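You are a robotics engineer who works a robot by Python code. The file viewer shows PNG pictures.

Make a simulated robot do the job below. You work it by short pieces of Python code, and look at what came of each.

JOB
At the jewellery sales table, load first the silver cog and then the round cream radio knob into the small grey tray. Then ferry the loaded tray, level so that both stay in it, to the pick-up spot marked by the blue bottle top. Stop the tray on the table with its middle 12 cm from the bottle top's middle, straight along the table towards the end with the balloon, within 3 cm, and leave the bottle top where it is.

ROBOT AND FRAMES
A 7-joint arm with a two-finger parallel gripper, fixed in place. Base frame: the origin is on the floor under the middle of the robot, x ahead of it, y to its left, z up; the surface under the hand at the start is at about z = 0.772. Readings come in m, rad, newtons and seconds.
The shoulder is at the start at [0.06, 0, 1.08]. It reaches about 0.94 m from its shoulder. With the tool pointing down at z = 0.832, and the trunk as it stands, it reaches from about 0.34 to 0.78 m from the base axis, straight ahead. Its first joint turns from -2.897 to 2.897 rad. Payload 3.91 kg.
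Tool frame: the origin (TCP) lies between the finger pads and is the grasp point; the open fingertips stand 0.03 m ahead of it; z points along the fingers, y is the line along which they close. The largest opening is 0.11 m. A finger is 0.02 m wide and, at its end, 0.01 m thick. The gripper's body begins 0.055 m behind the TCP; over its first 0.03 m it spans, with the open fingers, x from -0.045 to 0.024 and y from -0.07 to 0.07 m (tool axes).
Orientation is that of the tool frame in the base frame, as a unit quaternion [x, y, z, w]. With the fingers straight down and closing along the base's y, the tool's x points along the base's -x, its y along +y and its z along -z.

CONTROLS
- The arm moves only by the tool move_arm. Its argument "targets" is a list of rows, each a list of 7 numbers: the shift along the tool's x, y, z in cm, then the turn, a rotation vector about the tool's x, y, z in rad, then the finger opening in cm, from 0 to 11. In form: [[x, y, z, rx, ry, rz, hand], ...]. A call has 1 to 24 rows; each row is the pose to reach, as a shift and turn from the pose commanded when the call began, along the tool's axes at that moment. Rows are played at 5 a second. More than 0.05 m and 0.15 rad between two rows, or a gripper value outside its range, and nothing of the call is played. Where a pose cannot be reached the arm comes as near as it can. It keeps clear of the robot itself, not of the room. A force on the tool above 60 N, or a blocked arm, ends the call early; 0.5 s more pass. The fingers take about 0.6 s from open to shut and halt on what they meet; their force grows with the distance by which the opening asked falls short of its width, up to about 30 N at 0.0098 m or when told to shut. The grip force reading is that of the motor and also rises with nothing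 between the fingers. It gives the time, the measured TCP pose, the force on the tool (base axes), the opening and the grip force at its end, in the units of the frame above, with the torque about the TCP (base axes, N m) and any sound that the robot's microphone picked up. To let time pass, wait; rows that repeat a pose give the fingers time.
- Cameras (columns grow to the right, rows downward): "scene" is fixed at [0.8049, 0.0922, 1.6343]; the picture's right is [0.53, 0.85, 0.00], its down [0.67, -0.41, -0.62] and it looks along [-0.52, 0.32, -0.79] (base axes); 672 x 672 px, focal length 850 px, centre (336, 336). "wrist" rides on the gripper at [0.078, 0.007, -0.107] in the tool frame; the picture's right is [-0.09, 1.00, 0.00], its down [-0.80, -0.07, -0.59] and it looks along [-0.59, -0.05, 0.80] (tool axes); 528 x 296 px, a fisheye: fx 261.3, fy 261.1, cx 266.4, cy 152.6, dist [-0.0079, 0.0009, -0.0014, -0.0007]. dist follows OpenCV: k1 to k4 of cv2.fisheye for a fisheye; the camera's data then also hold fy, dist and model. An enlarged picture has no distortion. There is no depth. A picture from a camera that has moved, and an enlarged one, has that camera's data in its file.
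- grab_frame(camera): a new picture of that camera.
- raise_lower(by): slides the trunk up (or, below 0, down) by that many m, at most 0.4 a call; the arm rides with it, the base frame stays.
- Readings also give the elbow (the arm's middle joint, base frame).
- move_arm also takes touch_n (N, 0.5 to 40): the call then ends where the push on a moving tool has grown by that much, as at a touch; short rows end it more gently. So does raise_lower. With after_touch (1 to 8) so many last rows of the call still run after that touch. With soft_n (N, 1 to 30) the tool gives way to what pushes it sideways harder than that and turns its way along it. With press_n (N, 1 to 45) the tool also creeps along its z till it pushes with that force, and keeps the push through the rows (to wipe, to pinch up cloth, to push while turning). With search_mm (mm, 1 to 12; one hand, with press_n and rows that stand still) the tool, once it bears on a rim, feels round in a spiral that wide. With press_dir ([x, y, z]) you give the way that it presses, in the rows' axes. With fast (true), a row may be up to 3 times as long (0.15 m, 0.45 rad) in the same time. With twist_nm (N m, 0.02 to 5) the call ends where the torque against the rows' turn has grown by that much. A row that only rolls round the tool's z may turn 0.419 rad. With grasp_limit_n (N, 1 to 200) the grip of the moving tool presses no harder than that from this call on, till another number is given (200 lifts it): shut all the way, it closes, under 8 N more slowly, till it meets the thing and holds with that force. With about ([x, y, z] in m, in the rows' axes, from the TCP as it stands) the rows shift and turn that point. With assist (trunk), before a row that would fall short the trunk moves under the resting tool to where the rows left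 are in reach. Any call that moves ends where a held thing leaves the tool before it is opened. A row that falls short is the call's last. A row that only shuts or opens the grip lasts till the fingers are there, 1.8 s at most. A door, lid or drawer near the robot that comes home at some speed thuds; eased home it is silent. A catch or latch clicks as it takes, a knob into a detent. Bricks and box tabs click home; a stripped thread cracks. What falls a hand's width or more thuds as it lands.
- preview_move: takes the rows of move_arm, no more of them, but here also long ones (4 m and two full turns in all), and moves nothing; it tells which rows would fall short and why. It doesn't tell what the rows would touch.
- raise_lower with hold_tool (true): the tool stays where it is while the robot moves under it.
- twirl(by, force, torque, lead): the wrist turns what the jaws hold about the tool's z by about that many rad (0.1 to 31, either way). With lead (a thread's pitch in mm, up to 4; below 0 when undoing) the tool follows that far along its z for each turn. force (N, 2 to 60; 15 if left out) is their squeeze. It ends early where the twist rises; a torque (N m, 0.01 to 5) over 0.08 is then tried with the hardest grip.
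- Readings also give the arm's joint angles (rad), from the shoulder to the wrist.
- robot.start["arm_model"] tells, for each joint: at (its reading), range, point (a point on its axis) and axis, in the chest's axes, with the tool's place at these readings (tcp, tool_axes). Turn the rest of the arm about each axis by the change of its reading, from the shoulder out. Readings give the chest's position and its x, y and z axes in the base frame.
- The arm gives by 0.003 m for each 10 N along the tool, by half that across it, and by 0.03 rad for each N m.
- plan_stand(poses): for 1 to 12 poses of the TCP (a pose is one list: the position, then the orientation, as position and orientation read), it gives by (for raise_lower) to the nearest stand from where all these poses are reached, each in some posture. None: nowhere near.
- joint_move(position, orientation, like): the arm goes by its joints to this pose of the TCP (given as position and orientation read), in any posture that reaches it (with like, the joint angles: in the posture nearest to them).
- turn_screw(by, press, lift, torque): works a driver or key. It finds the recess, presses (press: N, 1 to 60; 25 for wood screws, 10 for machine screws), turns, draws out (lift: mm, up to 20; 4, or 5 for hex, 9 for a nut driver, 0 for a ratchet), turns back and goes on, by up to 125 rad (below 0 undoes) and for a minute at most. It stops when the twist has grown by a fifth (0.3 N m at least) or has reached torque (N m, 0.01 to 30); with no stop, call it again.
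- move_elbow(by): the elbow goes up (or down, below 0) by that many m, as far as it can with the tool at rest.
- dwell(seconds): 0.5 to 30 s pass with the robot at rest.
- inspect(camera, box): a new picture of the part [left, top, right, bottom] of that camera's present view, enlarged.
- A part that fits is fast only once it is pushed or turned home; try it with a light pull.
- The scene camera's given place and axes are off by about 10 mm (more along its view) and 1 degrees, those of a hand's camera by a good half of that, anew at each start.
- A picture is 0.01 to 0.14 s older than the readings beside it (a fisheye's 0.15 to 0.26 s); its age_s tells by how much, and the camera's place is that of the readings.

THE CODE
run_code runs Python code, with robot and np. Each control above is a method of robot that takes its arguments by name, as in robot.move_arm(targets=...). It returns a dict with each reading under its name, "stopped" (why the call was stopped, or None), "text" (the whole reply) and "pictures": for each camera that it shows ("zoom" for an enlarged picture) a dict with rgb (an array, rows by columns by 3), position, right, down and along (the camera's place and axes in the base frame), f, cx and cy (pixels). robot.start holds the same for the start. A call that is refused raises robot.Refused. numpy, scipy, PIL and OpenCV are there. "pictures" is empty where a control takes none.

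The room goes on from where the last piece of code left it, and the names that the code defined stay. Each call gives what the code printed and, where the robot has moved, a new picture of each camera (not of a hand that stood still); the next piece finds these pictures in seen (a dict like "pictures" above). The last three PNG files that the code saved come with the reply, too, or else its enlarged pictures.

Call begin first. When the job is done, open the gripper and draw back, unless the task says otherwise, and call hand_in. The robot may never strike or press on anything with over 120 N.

Request:
begin()

```text
The code runs in /workdir/runs/start0.
clock: 0.0
position: [0.547, 0.0641, 0.9824]
orientation: [-0.001, 1.0, 0.0, 0.0]
force: [0.1, -0.1, 0.1]
torque: [-0.03, 0.01, -0.04]
grip_width: 0.1097
grasp_force: 0.0
joint angles: [-0.161, 0.482, -0.04, 1.838, 0.024, 0.822, 0.106]
elbow: [0.2687, 0.0303, 1.3972]
trunk travel left (down, up): [-0.525, 0.085]
chest position: [-0.0008, 0.0003, 1.0802]
chest axes: [[1.0, 0.0004, -0.0001], [-0.0004, 1.0, -0.0001], [0.0001, 0.0001, 1.0]]
at 0 s; pictures: scene, wrist
```

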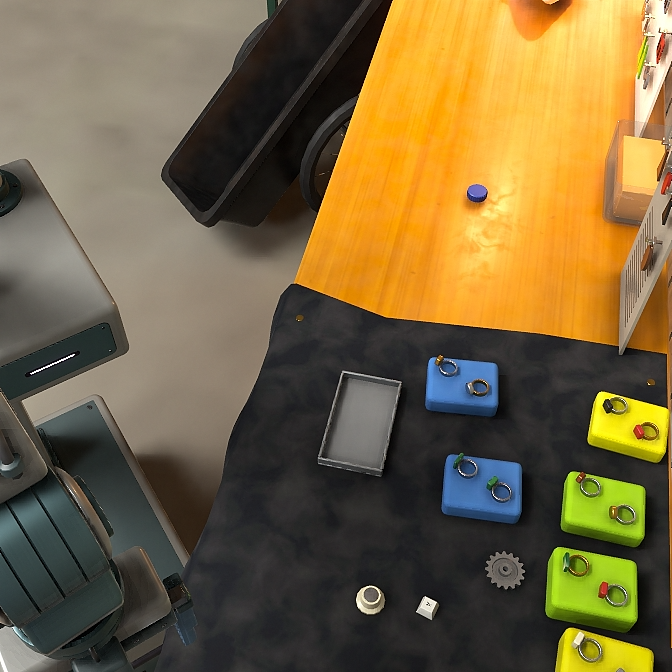

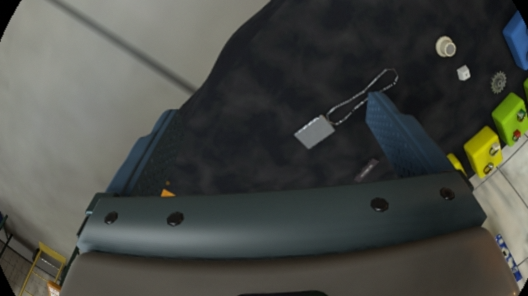

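```python
s=robot.start
for k,v in s.items():
    if k not in('pictures','text'): print(k,v)
for c,p in s['pictures'].items():
    print(c,{k:v for k,v in p.items() if k!='rgb'})
from PIL import Image
a=robot.inspect(camera='scene',box=[300,350,440,490]); Image.fromarray(a['pictures']['zoom']['rgb']).save('a.png')
print({k:v for k,v in a['pictures']['zoom'].items() if k!='rgb'})
a=robot.inspect(camera='scene',box=[340,500,540,672]); Image.fromarray(a['pictures']['zoom']['rgb']).save('b.png')
a=robot.inspect(camera='scene',box=[400,0,672,272]); Image.fromarray(a['pictures']['zoom']['rgb']).save('c.png')
```

```text
stopped None
clock 0.0
position [0.547, 0.0641, 0.9824]
orientation [-0.001, 1.0, 0.0, 0.0]
force [0.1, -0.1, 0.1]
torque [-0.03, 0.01, -0.04]
grip_width 0.1097
grasp_force 0.0
joint angles [-0.161, 0.482, -0.04, 1.838, 0.024, 0.822, 0.106]
elbow [0.2687, 0.0303, 1.3972]
trunk travel left (down, up) [-0.525, 0.085]
chest position [-0.0008, 0.0003, 1.0802]
chest axes [[1.0, 0.0004, -0.0001], [-0.0004, 1.0, -0.0001], [0.0001, 0.0001, 1.0]]
arm_model {'at': [-0.1597, 0.48258, -0.03944, 1.83713, 0.02531, 0.82222, 0.10716], 'range': [[-2.86234, 2.86234], [-1.46608, 2.05949], [-2.56563, 2.56563], [0.03491, 2.56563], [-2.86234, 2.86234], [-2.00713, 2.00713], [-3.00197, 3.00197]], 'point': [[0.0599, -0.0001, -0.1599], [0.0599, -0.0001, 0.0001], [0.1122, 0.0083, 0.1011], [0.2673, 0.0318, 0.3192], [0.3743, 0.0443, 0.2707], [0.5477, 0.0631, 0.1087], [0.5478, 0.0631, 0.0387]], 'axis': [[0.0001, 0.0001, -1.0], [-0.1591, 0.9873, 0.0001], [0.4581, 0.0737, 0.8858], [-0.1245, 0.9921, -0.0182], [0.7286, 0.079, -0.6804], [-0.1075, 0.9942, 0.0003], [0.0002, 0.0003, -1.0]], 'slides': [False, False, False, False, False, False, False], 'tcp': [0.5478, 0.0632, -0.0963], 'tool_axes':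 [[-1.0, -0.0005, -0.0002], [-0.0005, 1.0, 0.0003], [0.0002, 0.0003, -1.0]]}
scene {'position': array([0.8049, 0.0922, 1.6343]), 'right': array([0.5267, 0.8501, 0.    ]), 'down': array([ 0.6697, -0.4149, -0.6158]), 'along': array([-0.5235,  0.3243, -0.7879]), 'f': 850.1, 'cx': 336.0, 'cy': 336.0, 'age_s': 0.126}
wrist {'position': array([0.4696, 0.0701, 1.0903]), 'right': array([8.660e-02, 9.962e-01, 9.000e-04]), 'down': array([ 0.8013, -0.0702,  0.5941]), 'along': array([ 0.592 , -0.0508, -0.8044]), 'f': 261.3, 'cx': 266.4, 'cy': 152.6, 'fy': 261.1, 'dist': array([-0.0079,  0.0009, -0.0014, -0.0007]), 'model': 'fisheye', 'age_s': 0.24}
{'position': array([0.8049, 0.0922, 1.6343]), 'right': array([0.5267, 0.8501, 0.    ]), 'down': array([ 0.6697, -0.4149, -0.6158]), 'along': array([-0.5235,  0.3243, -0.7879]), 'f': 4080.4, 'cx': 172.8, 'cy': -67.2, 'age_s': 0.126}
at 0 s; pictures: a.png, b.png, c.png
```

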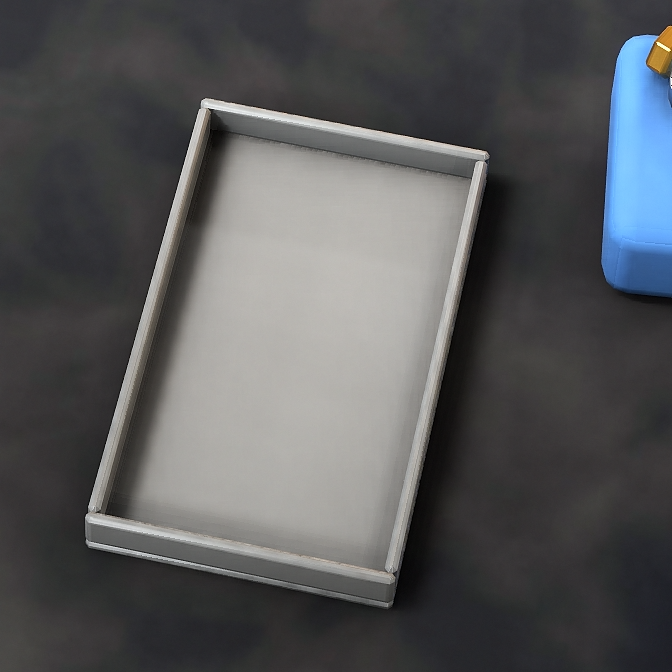

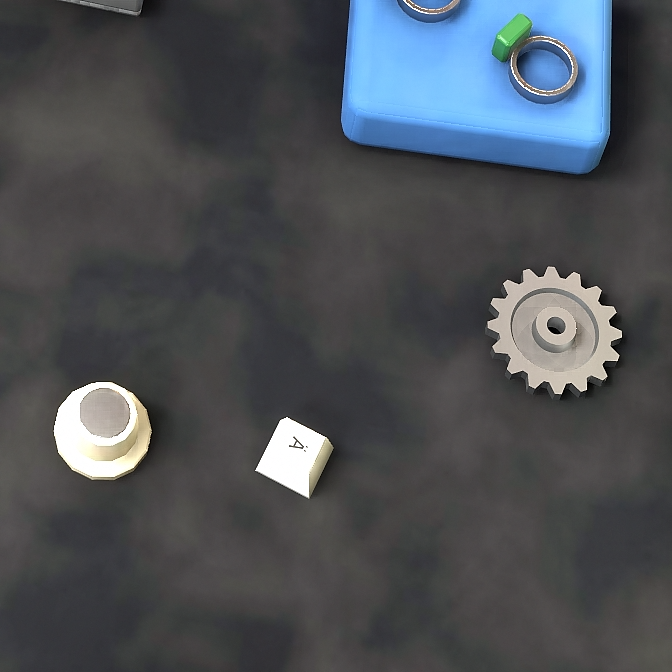

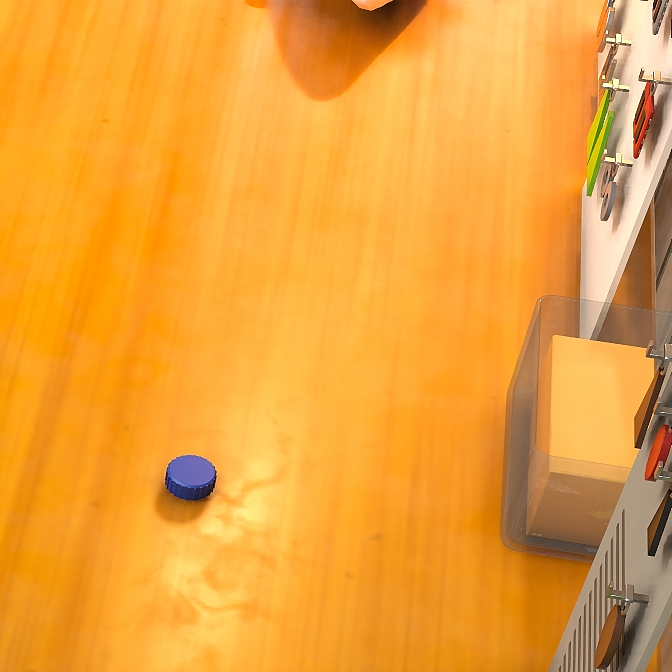

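```python
import cv2
from scipy.spatial.transform import Rotation as R
def ray(p,u,v):
    if p.get('model')=='fisheye':
        K=np.array([[p['f'],0,p['cx']],[0,p['fy'],p['cy']],[0,0,1.]])
        x,y=cv2.fisheye.undistortPoints(np.array([[[u,v]]],float),K,np.array(p['dist'],float))[0,0]
    else:
        x,y=(u-p['cx'])/p['f'],(v-p['cy'])/p['f']
    d=x*np.array(p['right'])+y*np.array(p['down'])+np.array(p['along'])
    return np.array(p['position']),d/np.linalg.norm(d)
def hit(p,u,v,z=0.772):
    o,d=ray(p,u,v); return o+d*(z-o[2])/d[2]
def proj(p,X):
    d=np.array(X,float)-p['position']; c=np.array([d@p['right'],d@p['down'],d@p['along']])
    if p.get('model')=='fisheye':
        K=np.array([[p['f'],0,p['cx']],[0,p['fy'],p['cy']],[0,0,1.]])
        return cv2.fisheye.distortPoints(np.array([[c[:2]/c[2]]]),K,np.array(p['dist'],float))[0,0]
    return np.array([p['cx']+p['f']*c[0]/c[2],p['cy']+p['f']*c[1]/c[2]])
np.set_printoptions(precision=4,suppress=True)
S=s['pictures']['scene'];W=s['pictures']['wrist']
for n,(u,v,z) in dict(cog=(505,569,.78),knob=(370.5,600,.776),key=(428,608,.778),cap=(477,191,.783),t1=(342.5,371.5,.788),t2=(401.7,382.3,.788),t3=(382,470.5,.788),t4=(318,458,.788),e1=(296,283,.772),e2=(392,0,.772),e3=(345,138,.772),bal=(548,0,.772),blue1=(462,380,.80),blue2=(482,484,.80),green=(603,505,.8),green2=(592,585,.8),panel=(621,352,.772),box=(605,220,.772)).items():
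    print(n,hit(S,u,v,z))
print(hit(W,446,47,.778),hit(W,499,82,.778),hit(W,463,73,.778))
Image.fromarray(W['rgb']).resize((1584,888),Image.LANCZOS).save('a.png')
```

```text
cog [0.5948 0.4312 0.78  ]
knob [0.5471 0.2938 0.776 ]
key [0.5856 0.3387 0.778 ]
cap [0.1188 0.7605 0.783 ]
t1 [0.2936 0.4183 0.788 ]
t2 [0.3451 0.4707 0.788 ]
t3 [0.433  0.3834 0.788 ]
t4 [0.3814 0.3305 0.788 ]
e1 [0.1261 0.449  0.772 ]
e2 [-0.3884  0.9542  0.772 ]
e3 [-0.0968  0.6675  0.772 ]
bal [-0.2353  1.2012  0.772 ]
blue1 [0.3868 0.5286 0.8   ]
blue2 [0.5099 0.4632 0.8   ]
green [0.5987 0.5585 0.8   ]
green2 [0.6595 0.4875 0.8   ]
panel [0.4443 0.7409 0.772 ]
box [0.2558 0.8884 0.772 ]
[0.5394 0.3146 0.778 ] [0.5862 0.4536 0.778 ] [0.5768 0.3579 0.778 ]
at 0 s; pictures: a.png
```

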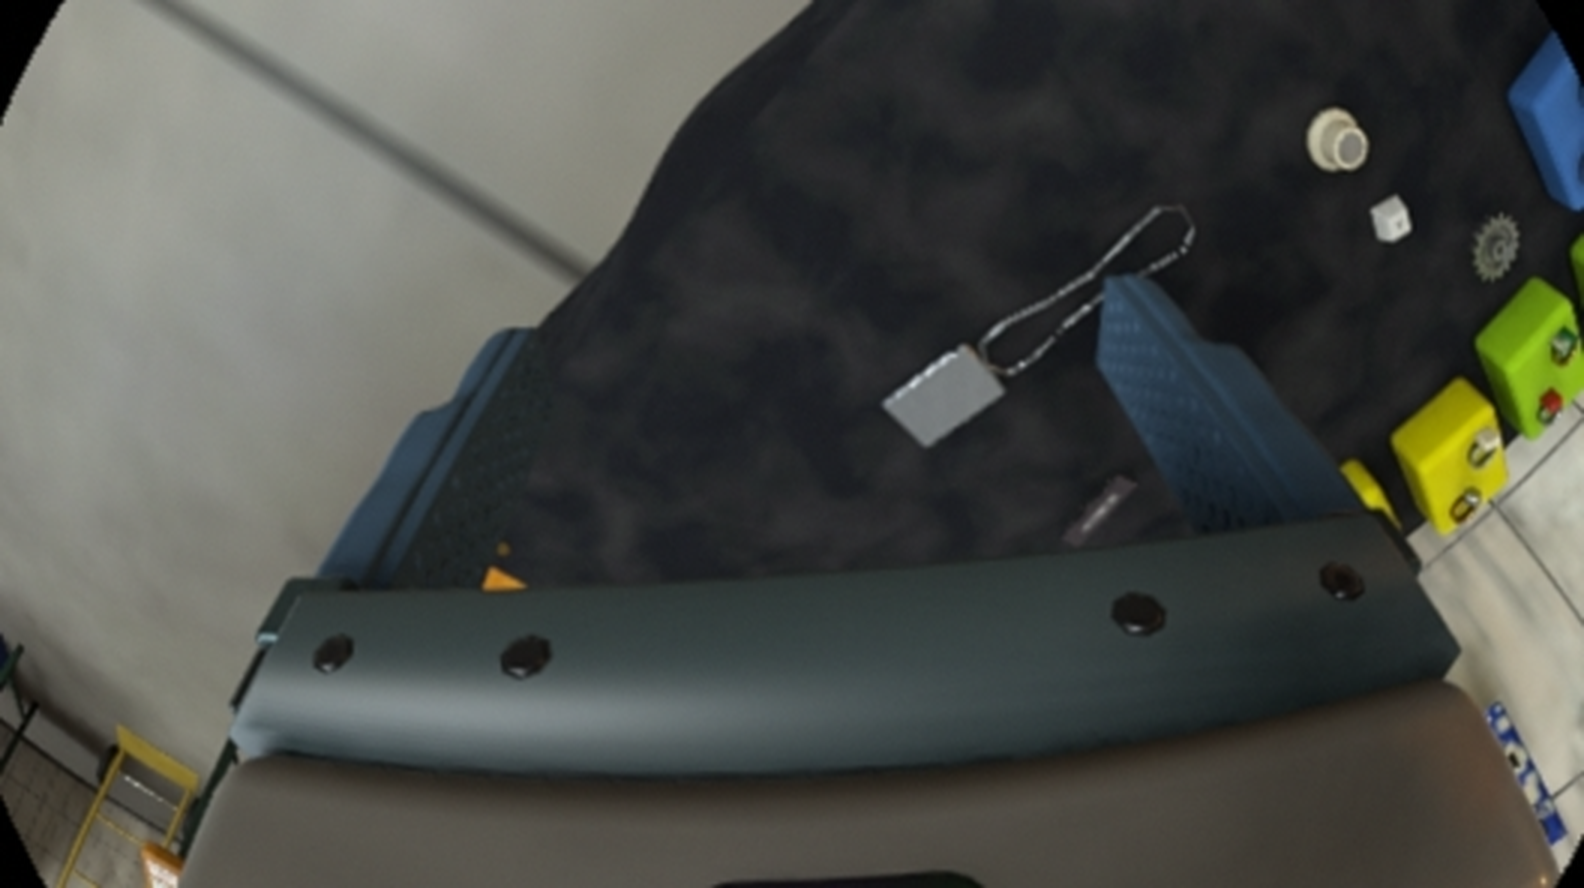

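```python
from scipy.spatial.transform import Slerp
st={'p':np.array(s['position']),'R':R.from_quat(s['orientation']),'g':11.0}
def upd(r):
    st['p']=np.array(r['position']);st['R']=R.from_quat(r['orientation']);st['last']=r
def show(r):
    print('pos',np.array(r['position']),'q',np.array(r['orientation']),'F',r['force'],'T',r.get('torque'),'w',r['grip_width'],'gf',r['grasp_force'],'stop',r['stopped'],'J',r['joint angles'], 'trunk',r.get('trunk travel left (down, up)'))
def down(yaw):  # yaw deg about base z from the start orientation
    return R.from_euler('z',yaw,degrees=True)*R.from_quat([0,1,0,0])
def rows_to(p,Rt,g=None,step=0.03,astep=0.1,hold=0):
    p0,R0=st['p'],st['R']
    g=st['g'] if g is None else g
    d=R0.inv().apply(np.array(p,float)-p0); rv=(R0.inv()*Rt).as_rotvec()
    n=max(1,int(np.ceil(max(np.linalg.norm(d)/step,np.linalg.norm(rv)/astep))))
    rows=[list(d*100*(i/n))+list(rv*(i/n))+[g] for i in range(1,n+1)]
    return [[float(x) for x in r] for r in rows+[rows[-1]]*hold]
def go(p,Rt=None,g=None,step=0.03,astep=0.1,quiet=False,**kw):
    Rt=st['R'] if Rt is None else Rt
    p=np.array(p,float)
    while True:
        rows=rows_to(p,Rt,g,step,astep)
        part=rows[:24]
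        r=robot.move_arm(targets=part,**kw)
        if g is not None: st['g']=g
        last=np.array(part[-1])
        pc=st['p']+st['R'].apply(last[:3]/100); Rc=st['R']*R.from_rotvec(last[3:6])
        st['last']=r
        err=np.linalg.norm(np.array(r['position'])-pc)
        if r['stopped'] or err>0.006:
            upd(r); print('!!',r['text']); break
        st['p'],st['R']=pc,Rc
        if len(rows)<=24: break
    if not quiet: show(r)
    return r
def prev(p,Rt):
    d=st['R'].inv().apply(np.array(p,float)-st['p']); rv=(st['R'].inv()*Rt).as_rotvec()
    n=8
    r=robot.preview_move(targets=[[float(x) for x in list(d*100*i/n)+list(rv*i/n)+[st['g']]] for i in range(1,n+1)])
    print(r['text'])
def save(p,name,k=1):
    im=Image.fromarray(p['rgb']); 
    if k!=1: im=im.resize((im.width*k,im.height*k),Image.LANCZOS)
    im.save(name)
prev([0.42,0.30,1.05],down(45))
Rl=R.from_rotvec(np.array([1,1,0])/2**.5*np.radians(50))*down(45)
print(Rl.apply([0,0,1]))
prev([0.40,0.32,1.08],Rl)
```

```text
every row is in reach
[-0.5417  0.5417 -0.6428]
every row is in reach
at 0 s; pictures: scene, wrist
```

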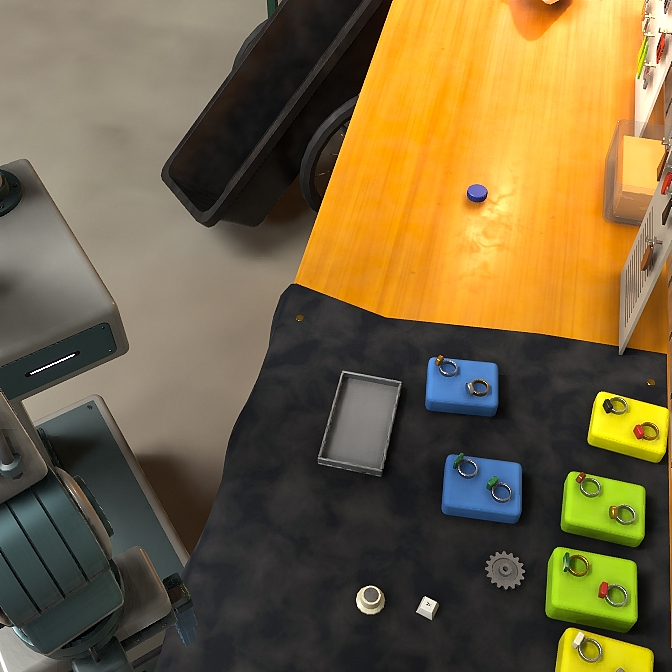

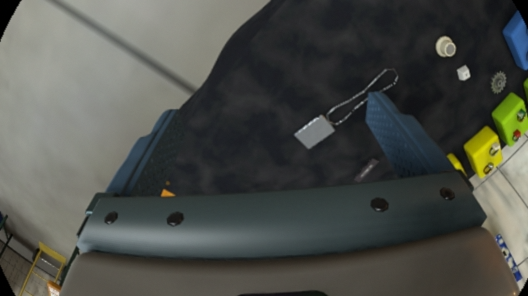

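```python
r=go([0.45,0.28,1.05],down(45))
save(r['pictures']['wrist'],'a.png',2); V1=r['pictures']['wrist']
r=go([0.40,0.32,1.08],Rl)
save(r['pictures']['wrist'],'b.png',3); V2=r['pictures']['wrist']
```

```text
pos [0.451  0.2803 1.05  ] q [-0.384  0.923  0.    -0.001] F [0.1, 0.2, 0.2] T [0.02, -0.01, -0.02] w 0.1097 gf 0.0 stop None J [-0.447, 0.374, 0.22, 1.803, -0.094, 0.979, -0.084] trunk [-0.525, 0.085]
Traceback (most recent call last):
  File "code4", line 2, in <module>
    save(r['pictures']['wrist'],'a.png',2); V1=r['pictures']['wrist']
         ~~~~~~~~~~~~~^^^^^^^^^
KeyError: 'wrist'
at 2 s; pictures: scene, wrist
```

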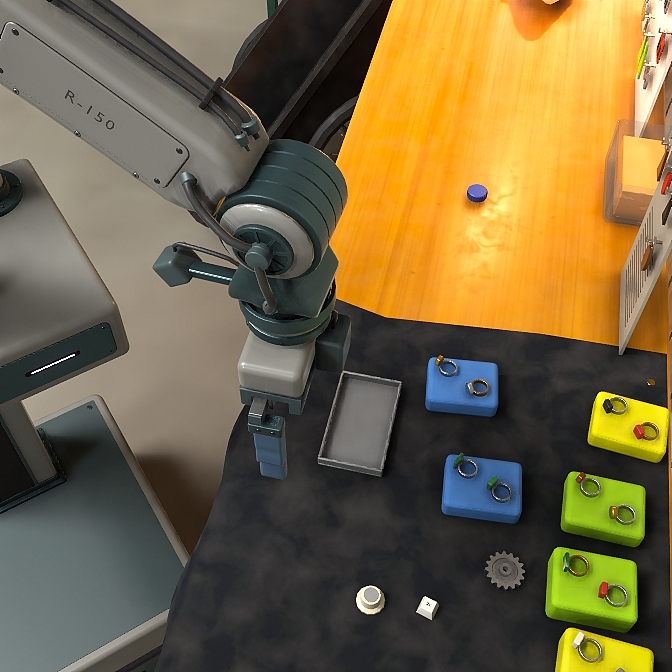

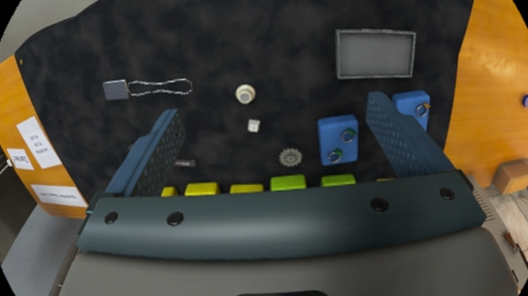

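```python
def grab(c='wrist'): return robot.grab_frame(camera=c)['pictures'][c]
def zoom(c,box): return robot.inspect(camera=c,box=[int(b) for b in box])['pictures']['zoom']
V1=grab(); save(V1,'a.png',3)
r=go([0.40,0.32,1.08],Rl)
V2=grab();save(V2,'b.png',3)
```

```text
pos [0.4005 0.3195 1.0816] q [-0.349  0.838  0.39  -0.158] F [-0.3, 0.1, -0.2] T [0.01, 0.04, 0.01] w 0.1097 gf 0.1 stop None J [-0.075, 0.496, 0.468, 1.796, 0.656, 1.243, -0.597] trunk [-0.525, 0.085]
at 5 s; pictures: scene, wrist, a.png, b.png
```

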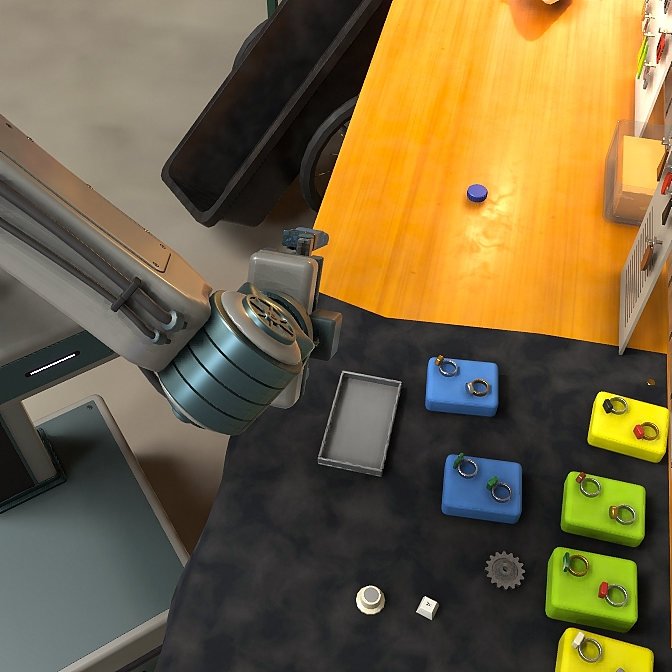

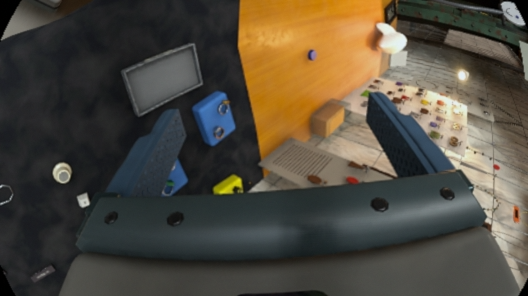

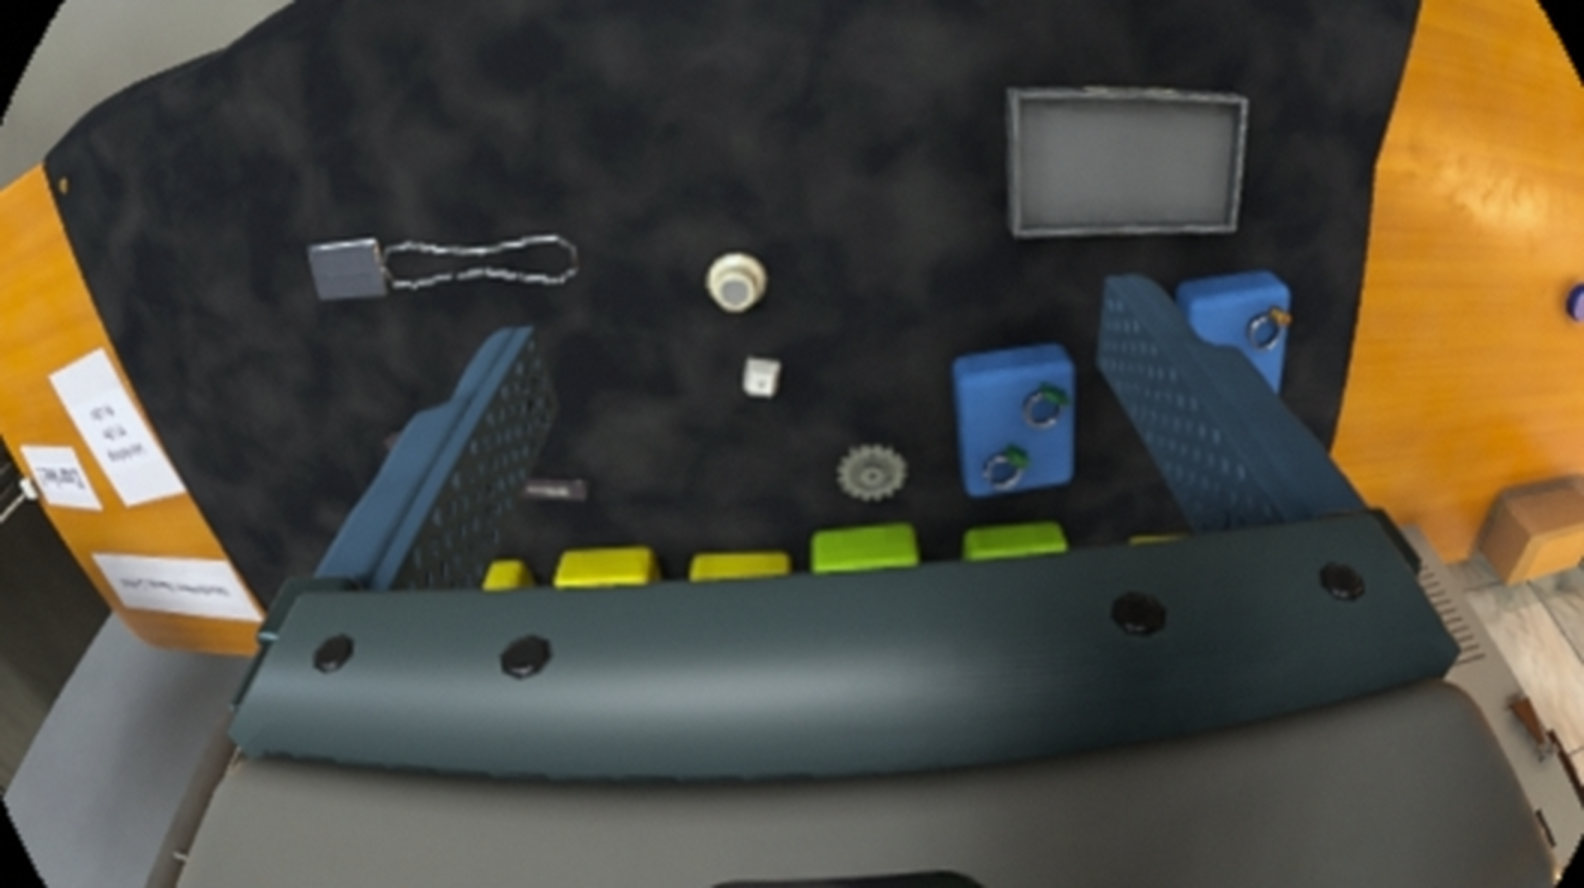

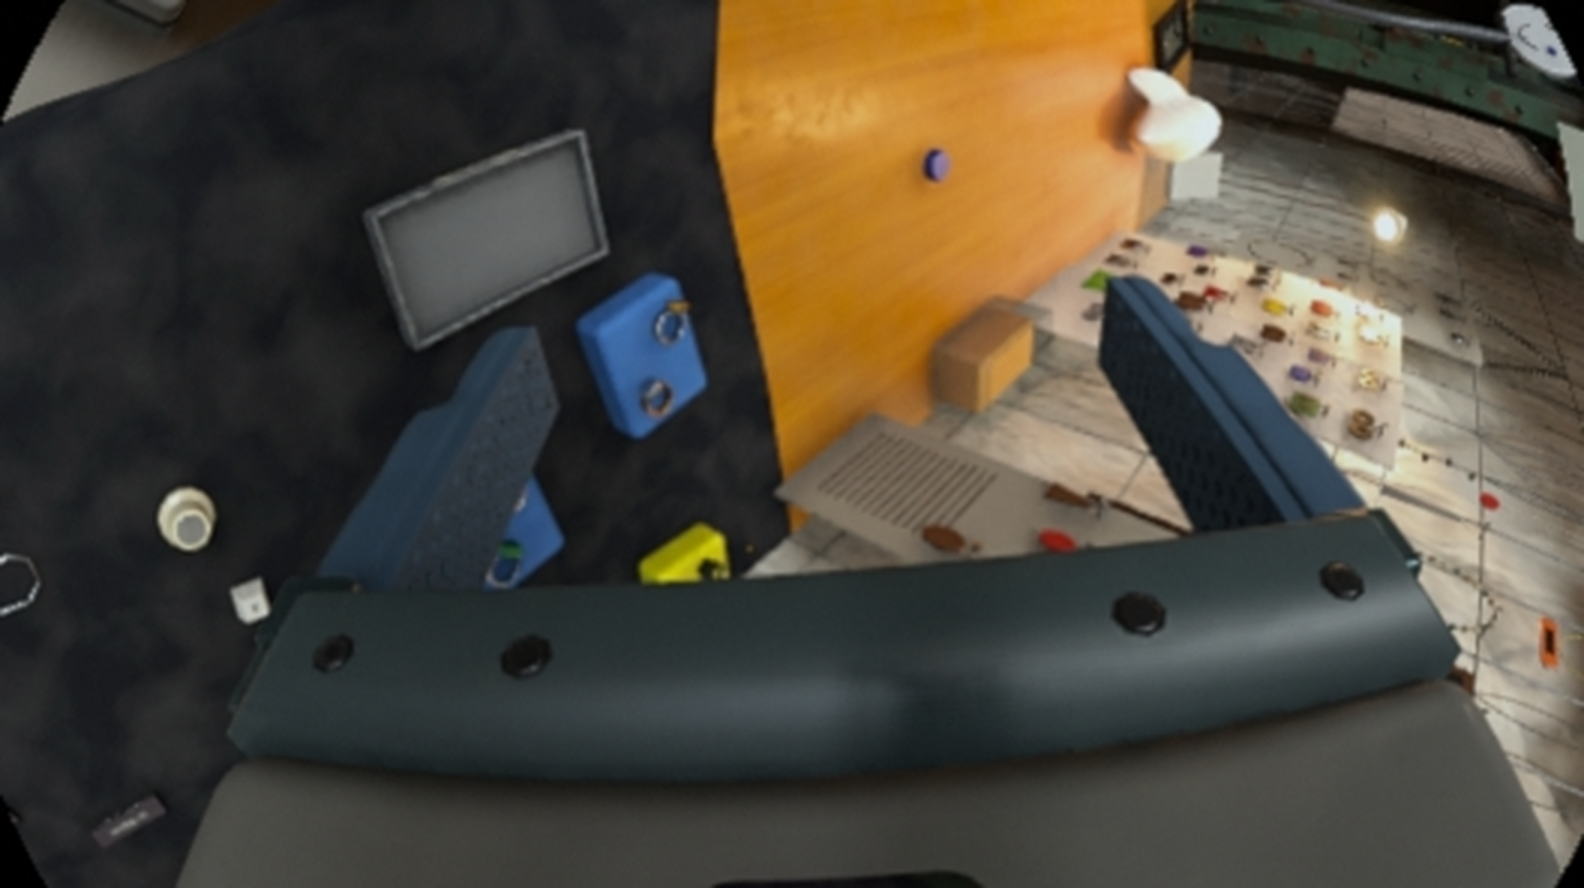

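```python
z=zoom('wrist',[440,0,528,70]); save(z,'a.png')
z=zoom('wrist',[350,0,440,80]); save(z,'b.png')
print(ray(V2,513,13))
```

```text
(array([0.4   , 0.2108, 1.1544]), array([-0.7043,  0.6839,  0.1904]))
at 5 s; pictures: a.png, b.png
```

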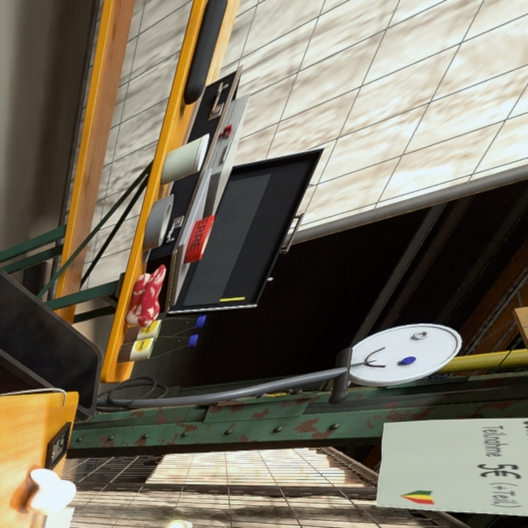

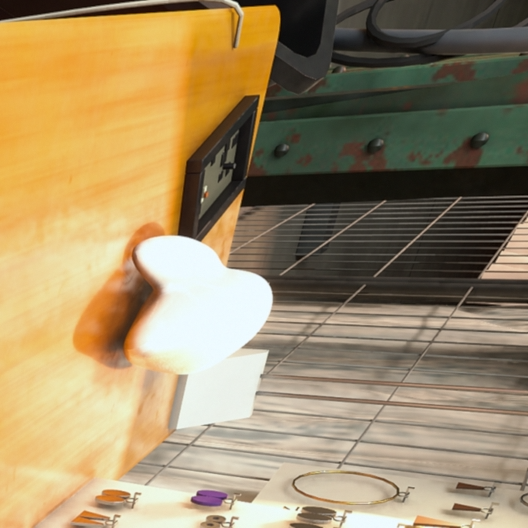

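```python
Rl2=R.from_rotvec(np.array([1,1,0])/2**.5*np.radians(75))*down(45)
Rl2=R.from_euler('z',20,degrees=True)*Rl2
prev([0.33,0.38,1.10],Rl2)
r=go([0.33,0.38,1.10],Rl2)
V3=grab();save(V3,'a.png',3)
```

```text
every row is in reach
pos [0.3308 0.3807 1.1011] q [-0.424  0.67   0.514 -0.328] F [0.0, -0.3, -0.6] T [-0.03, 0.01, 0.01] w 0.1097 gf 0.2 stop None J [-0.141, 0.726, 0.628, 1.679, 0.754, 1.529, -0.674] trunk [-0.525, 0.085]
at 6 s; pictures: scene, wrist, a.png
```

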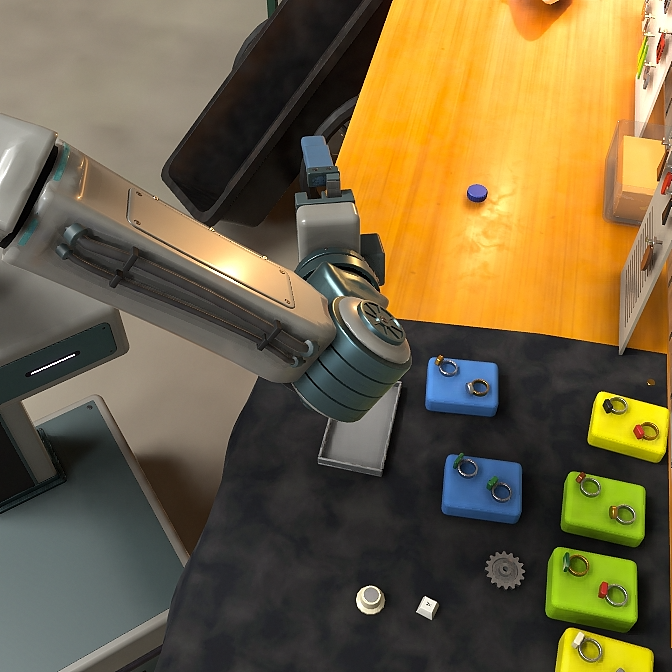

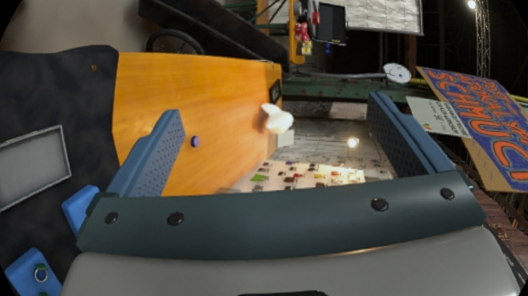

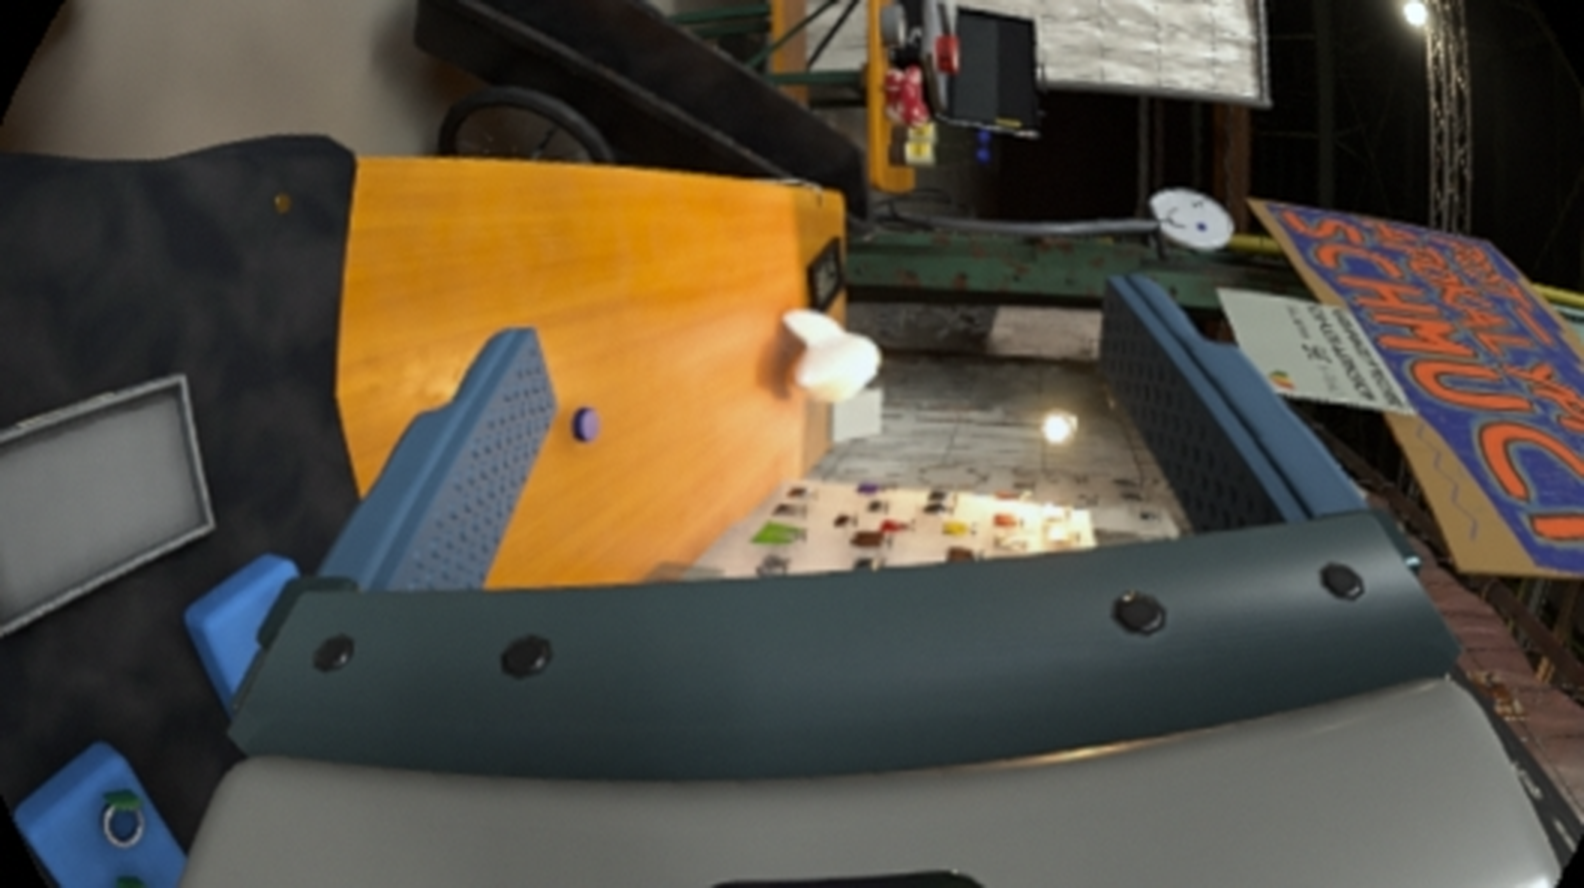

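```python
def saverot(p,name,k=1): Image.fromarray(np.ascontiguousarray(np.rot90(p['rgb'],k))).save(name)
saverot(zoom('wrist',[365,40,430,105]),'a.png')
saverot(zoom('wrist',[235,45,335,155]),'b.png')
saverot(zoom('wrist',[240,0,440,200]),'c.png')
```

```text
at 6 s; pictures: a.png, b.png, c.png
```

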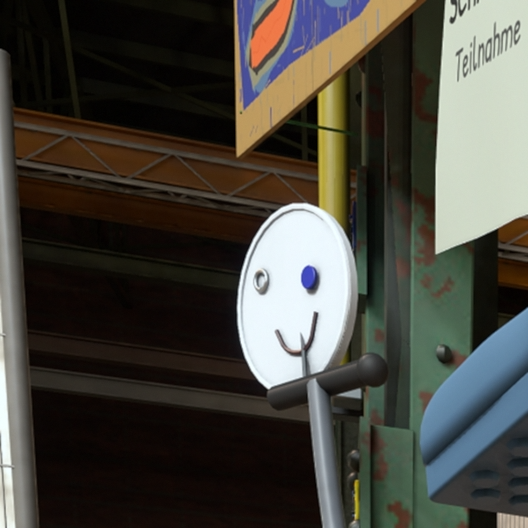

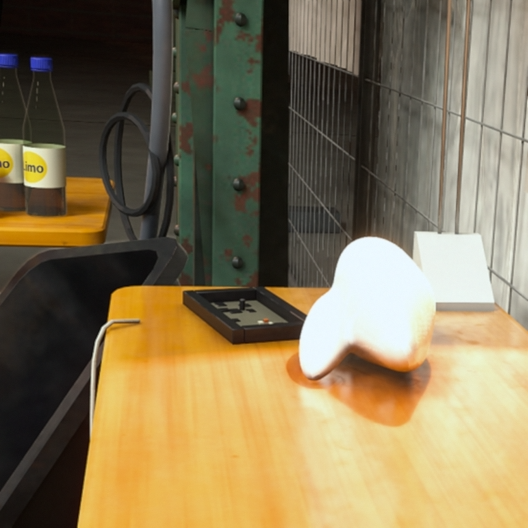

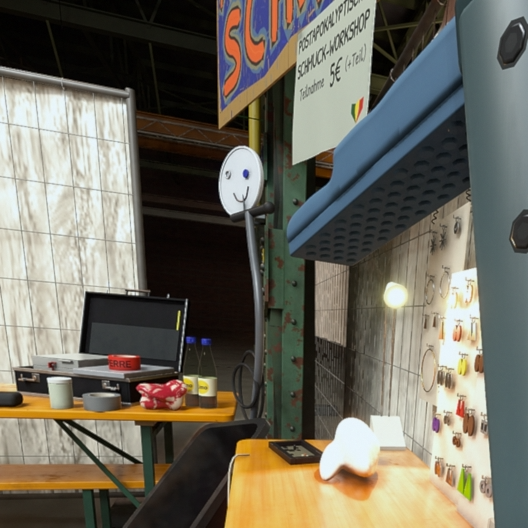

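```python
r=go([0.45,0.25,1.08],down(45))
Rr=R.from_rotvec(np.array([1,1,0])/2**.5*np.radians(-70))*down(45)
Rr=R.from_euler('z',-15,degrees=True)*Rr
prev([0.55,0.12,1.10],Rr)
```

```text
pos [0.449  0.2499 1.0814] q [-0.38   0.925 -0.001  0.002] F [-0.4, -0.4, 0.0] T [-0.01, 0.02, 0.01] w 0.1097 gf 0.0 stop None J [-0.342, 0.291, 0.272, 1.829, -0.091, 1.03, -0.129] trunk [-0.525, 0.085]
every row is in reach
at 9 s; pictures: scene, wrist
```

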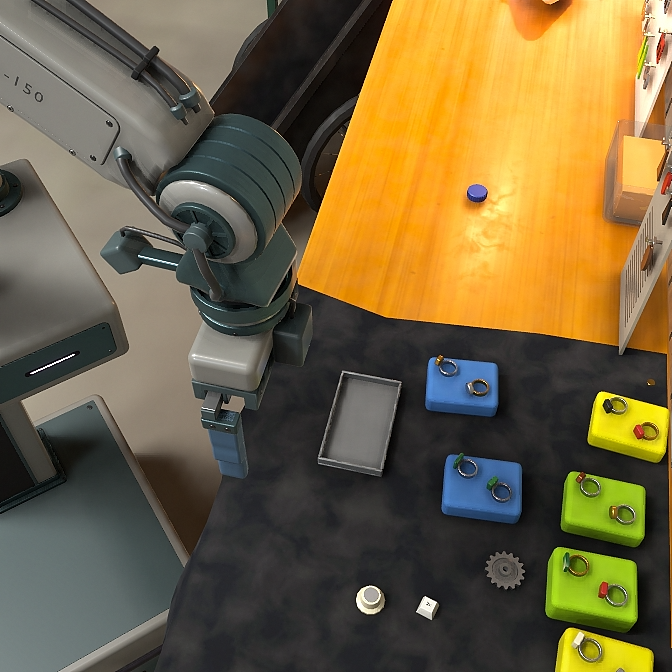

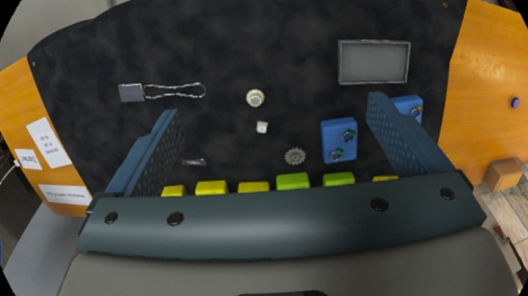

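```python
V4=grab()
r=go([0.55,0.12,1.10],Rr)
V5=grab();save(V5,'a.png',3)
saverot(zoom('wrist',[100,0,330,200]),'b.png',-1)
```

```text
pos [0.5518 0.1186 1.0999] q [-0.21   0.792 -0.554  0.148] F [-0.3, -0.4, 0.2] T [-0.01, -0.01, -0.01] w 0.1097 gf 0.1 stop None J [-0.695, 0.503, -0.089, 1.866, -1.225, 1.356, 0.777] trunk [-0.525, 0.085]
at 12 s; pictures: scene, wrist, a.png, b.png
```

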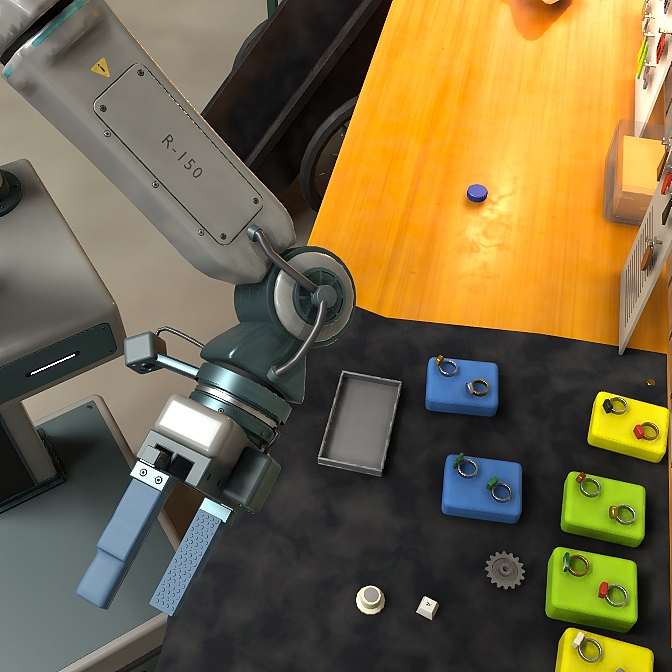

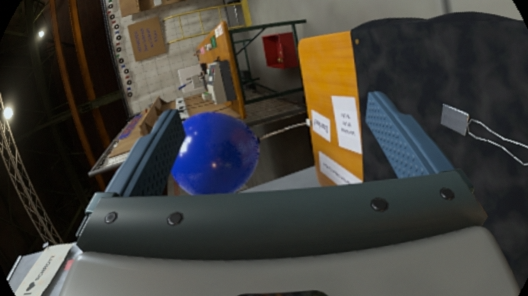

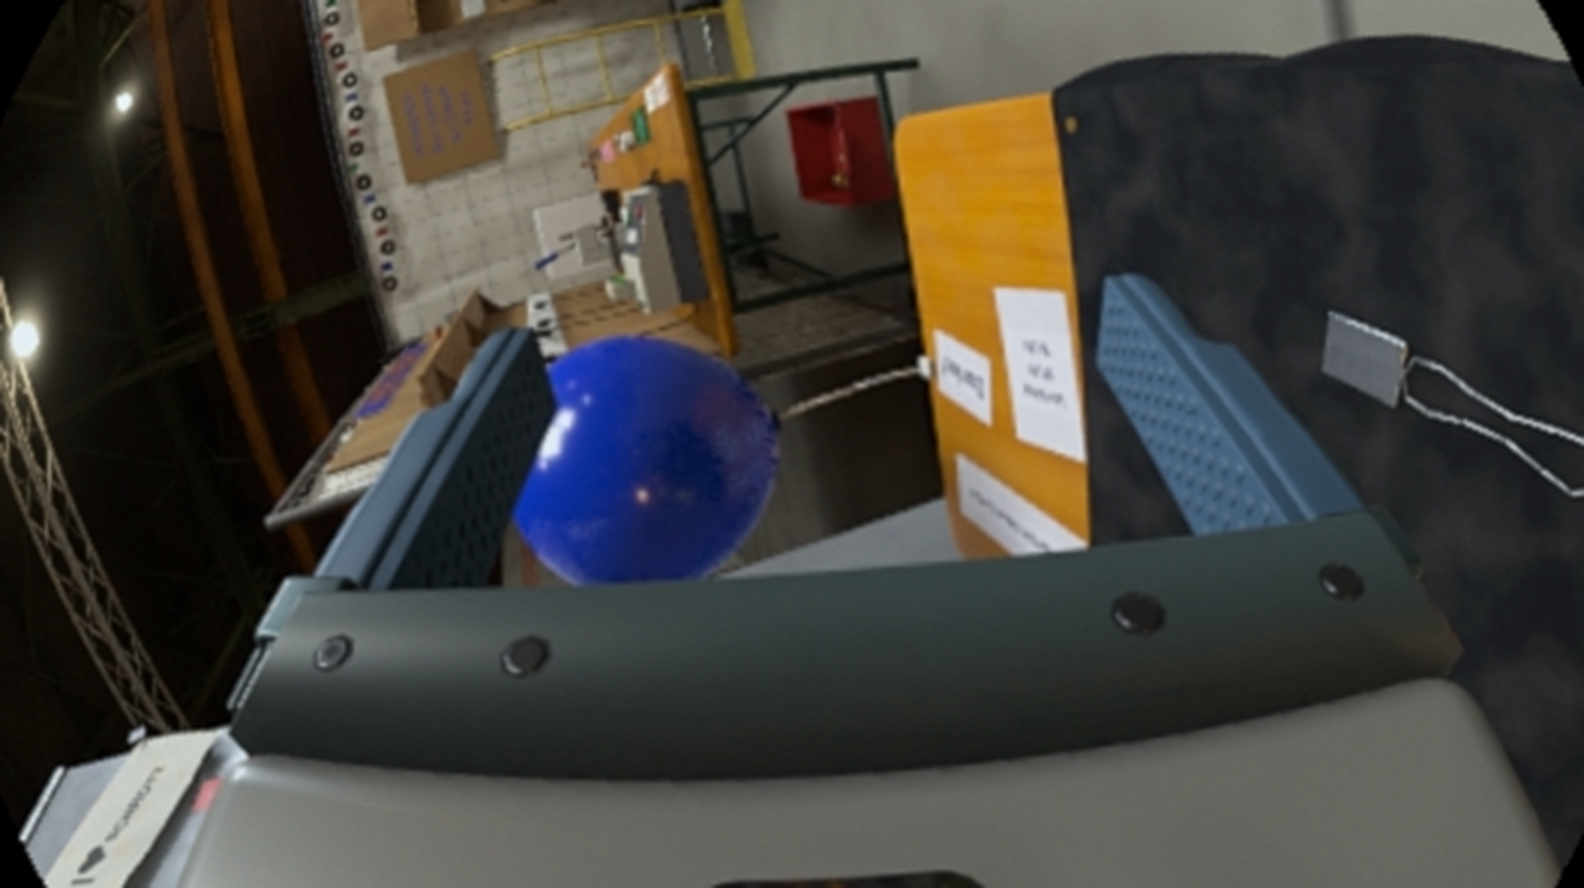

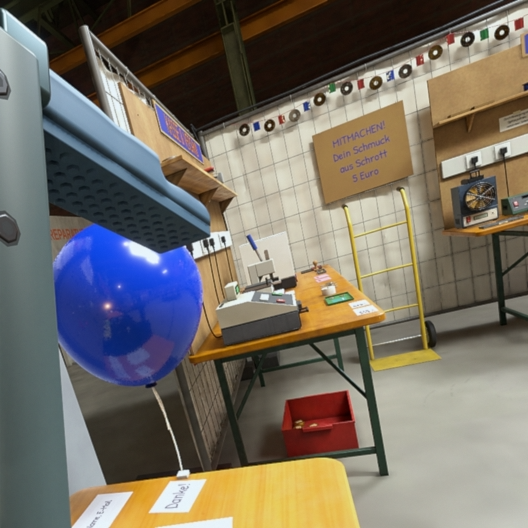

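```python
r=go([0.50,0.25,1.02],down(45))
r=go([0.56,0.39,0.92],down(45))
V6=grab();save(V6,'a.png',3)
print(proj(V6,[0.59,0.44,0.778]))
```

```text
pos [0.5003 0.2488 1.021 ] q [-0.382  0.924  0.     0.   ] F [-0.1, -0.7, -0.9] T [-0.02, 0.0, -0.02] w 0.1097 gf 0.1 stop None J [-0.251, 0.478, 0.346, 1.751, -0.192, 0.944, -0.11] trunk [-0.525, 0.085]
pos [0.5622 0.3886 0.9211] q [-0.382  0.924 -0.001  0.   ] F [0.0, -0.9, 0.6] T [0.0, 0.01, -0.01] w 0.1097 gf 0.0 stop None J [-0.496, 0.918, 0.29, 1.255, -0.272, 1.005, 0.042] trunk [-0.525, 0.085]
[287.5437 114.4013]
at 17 s; pictures: scene, wrist, a.png
```

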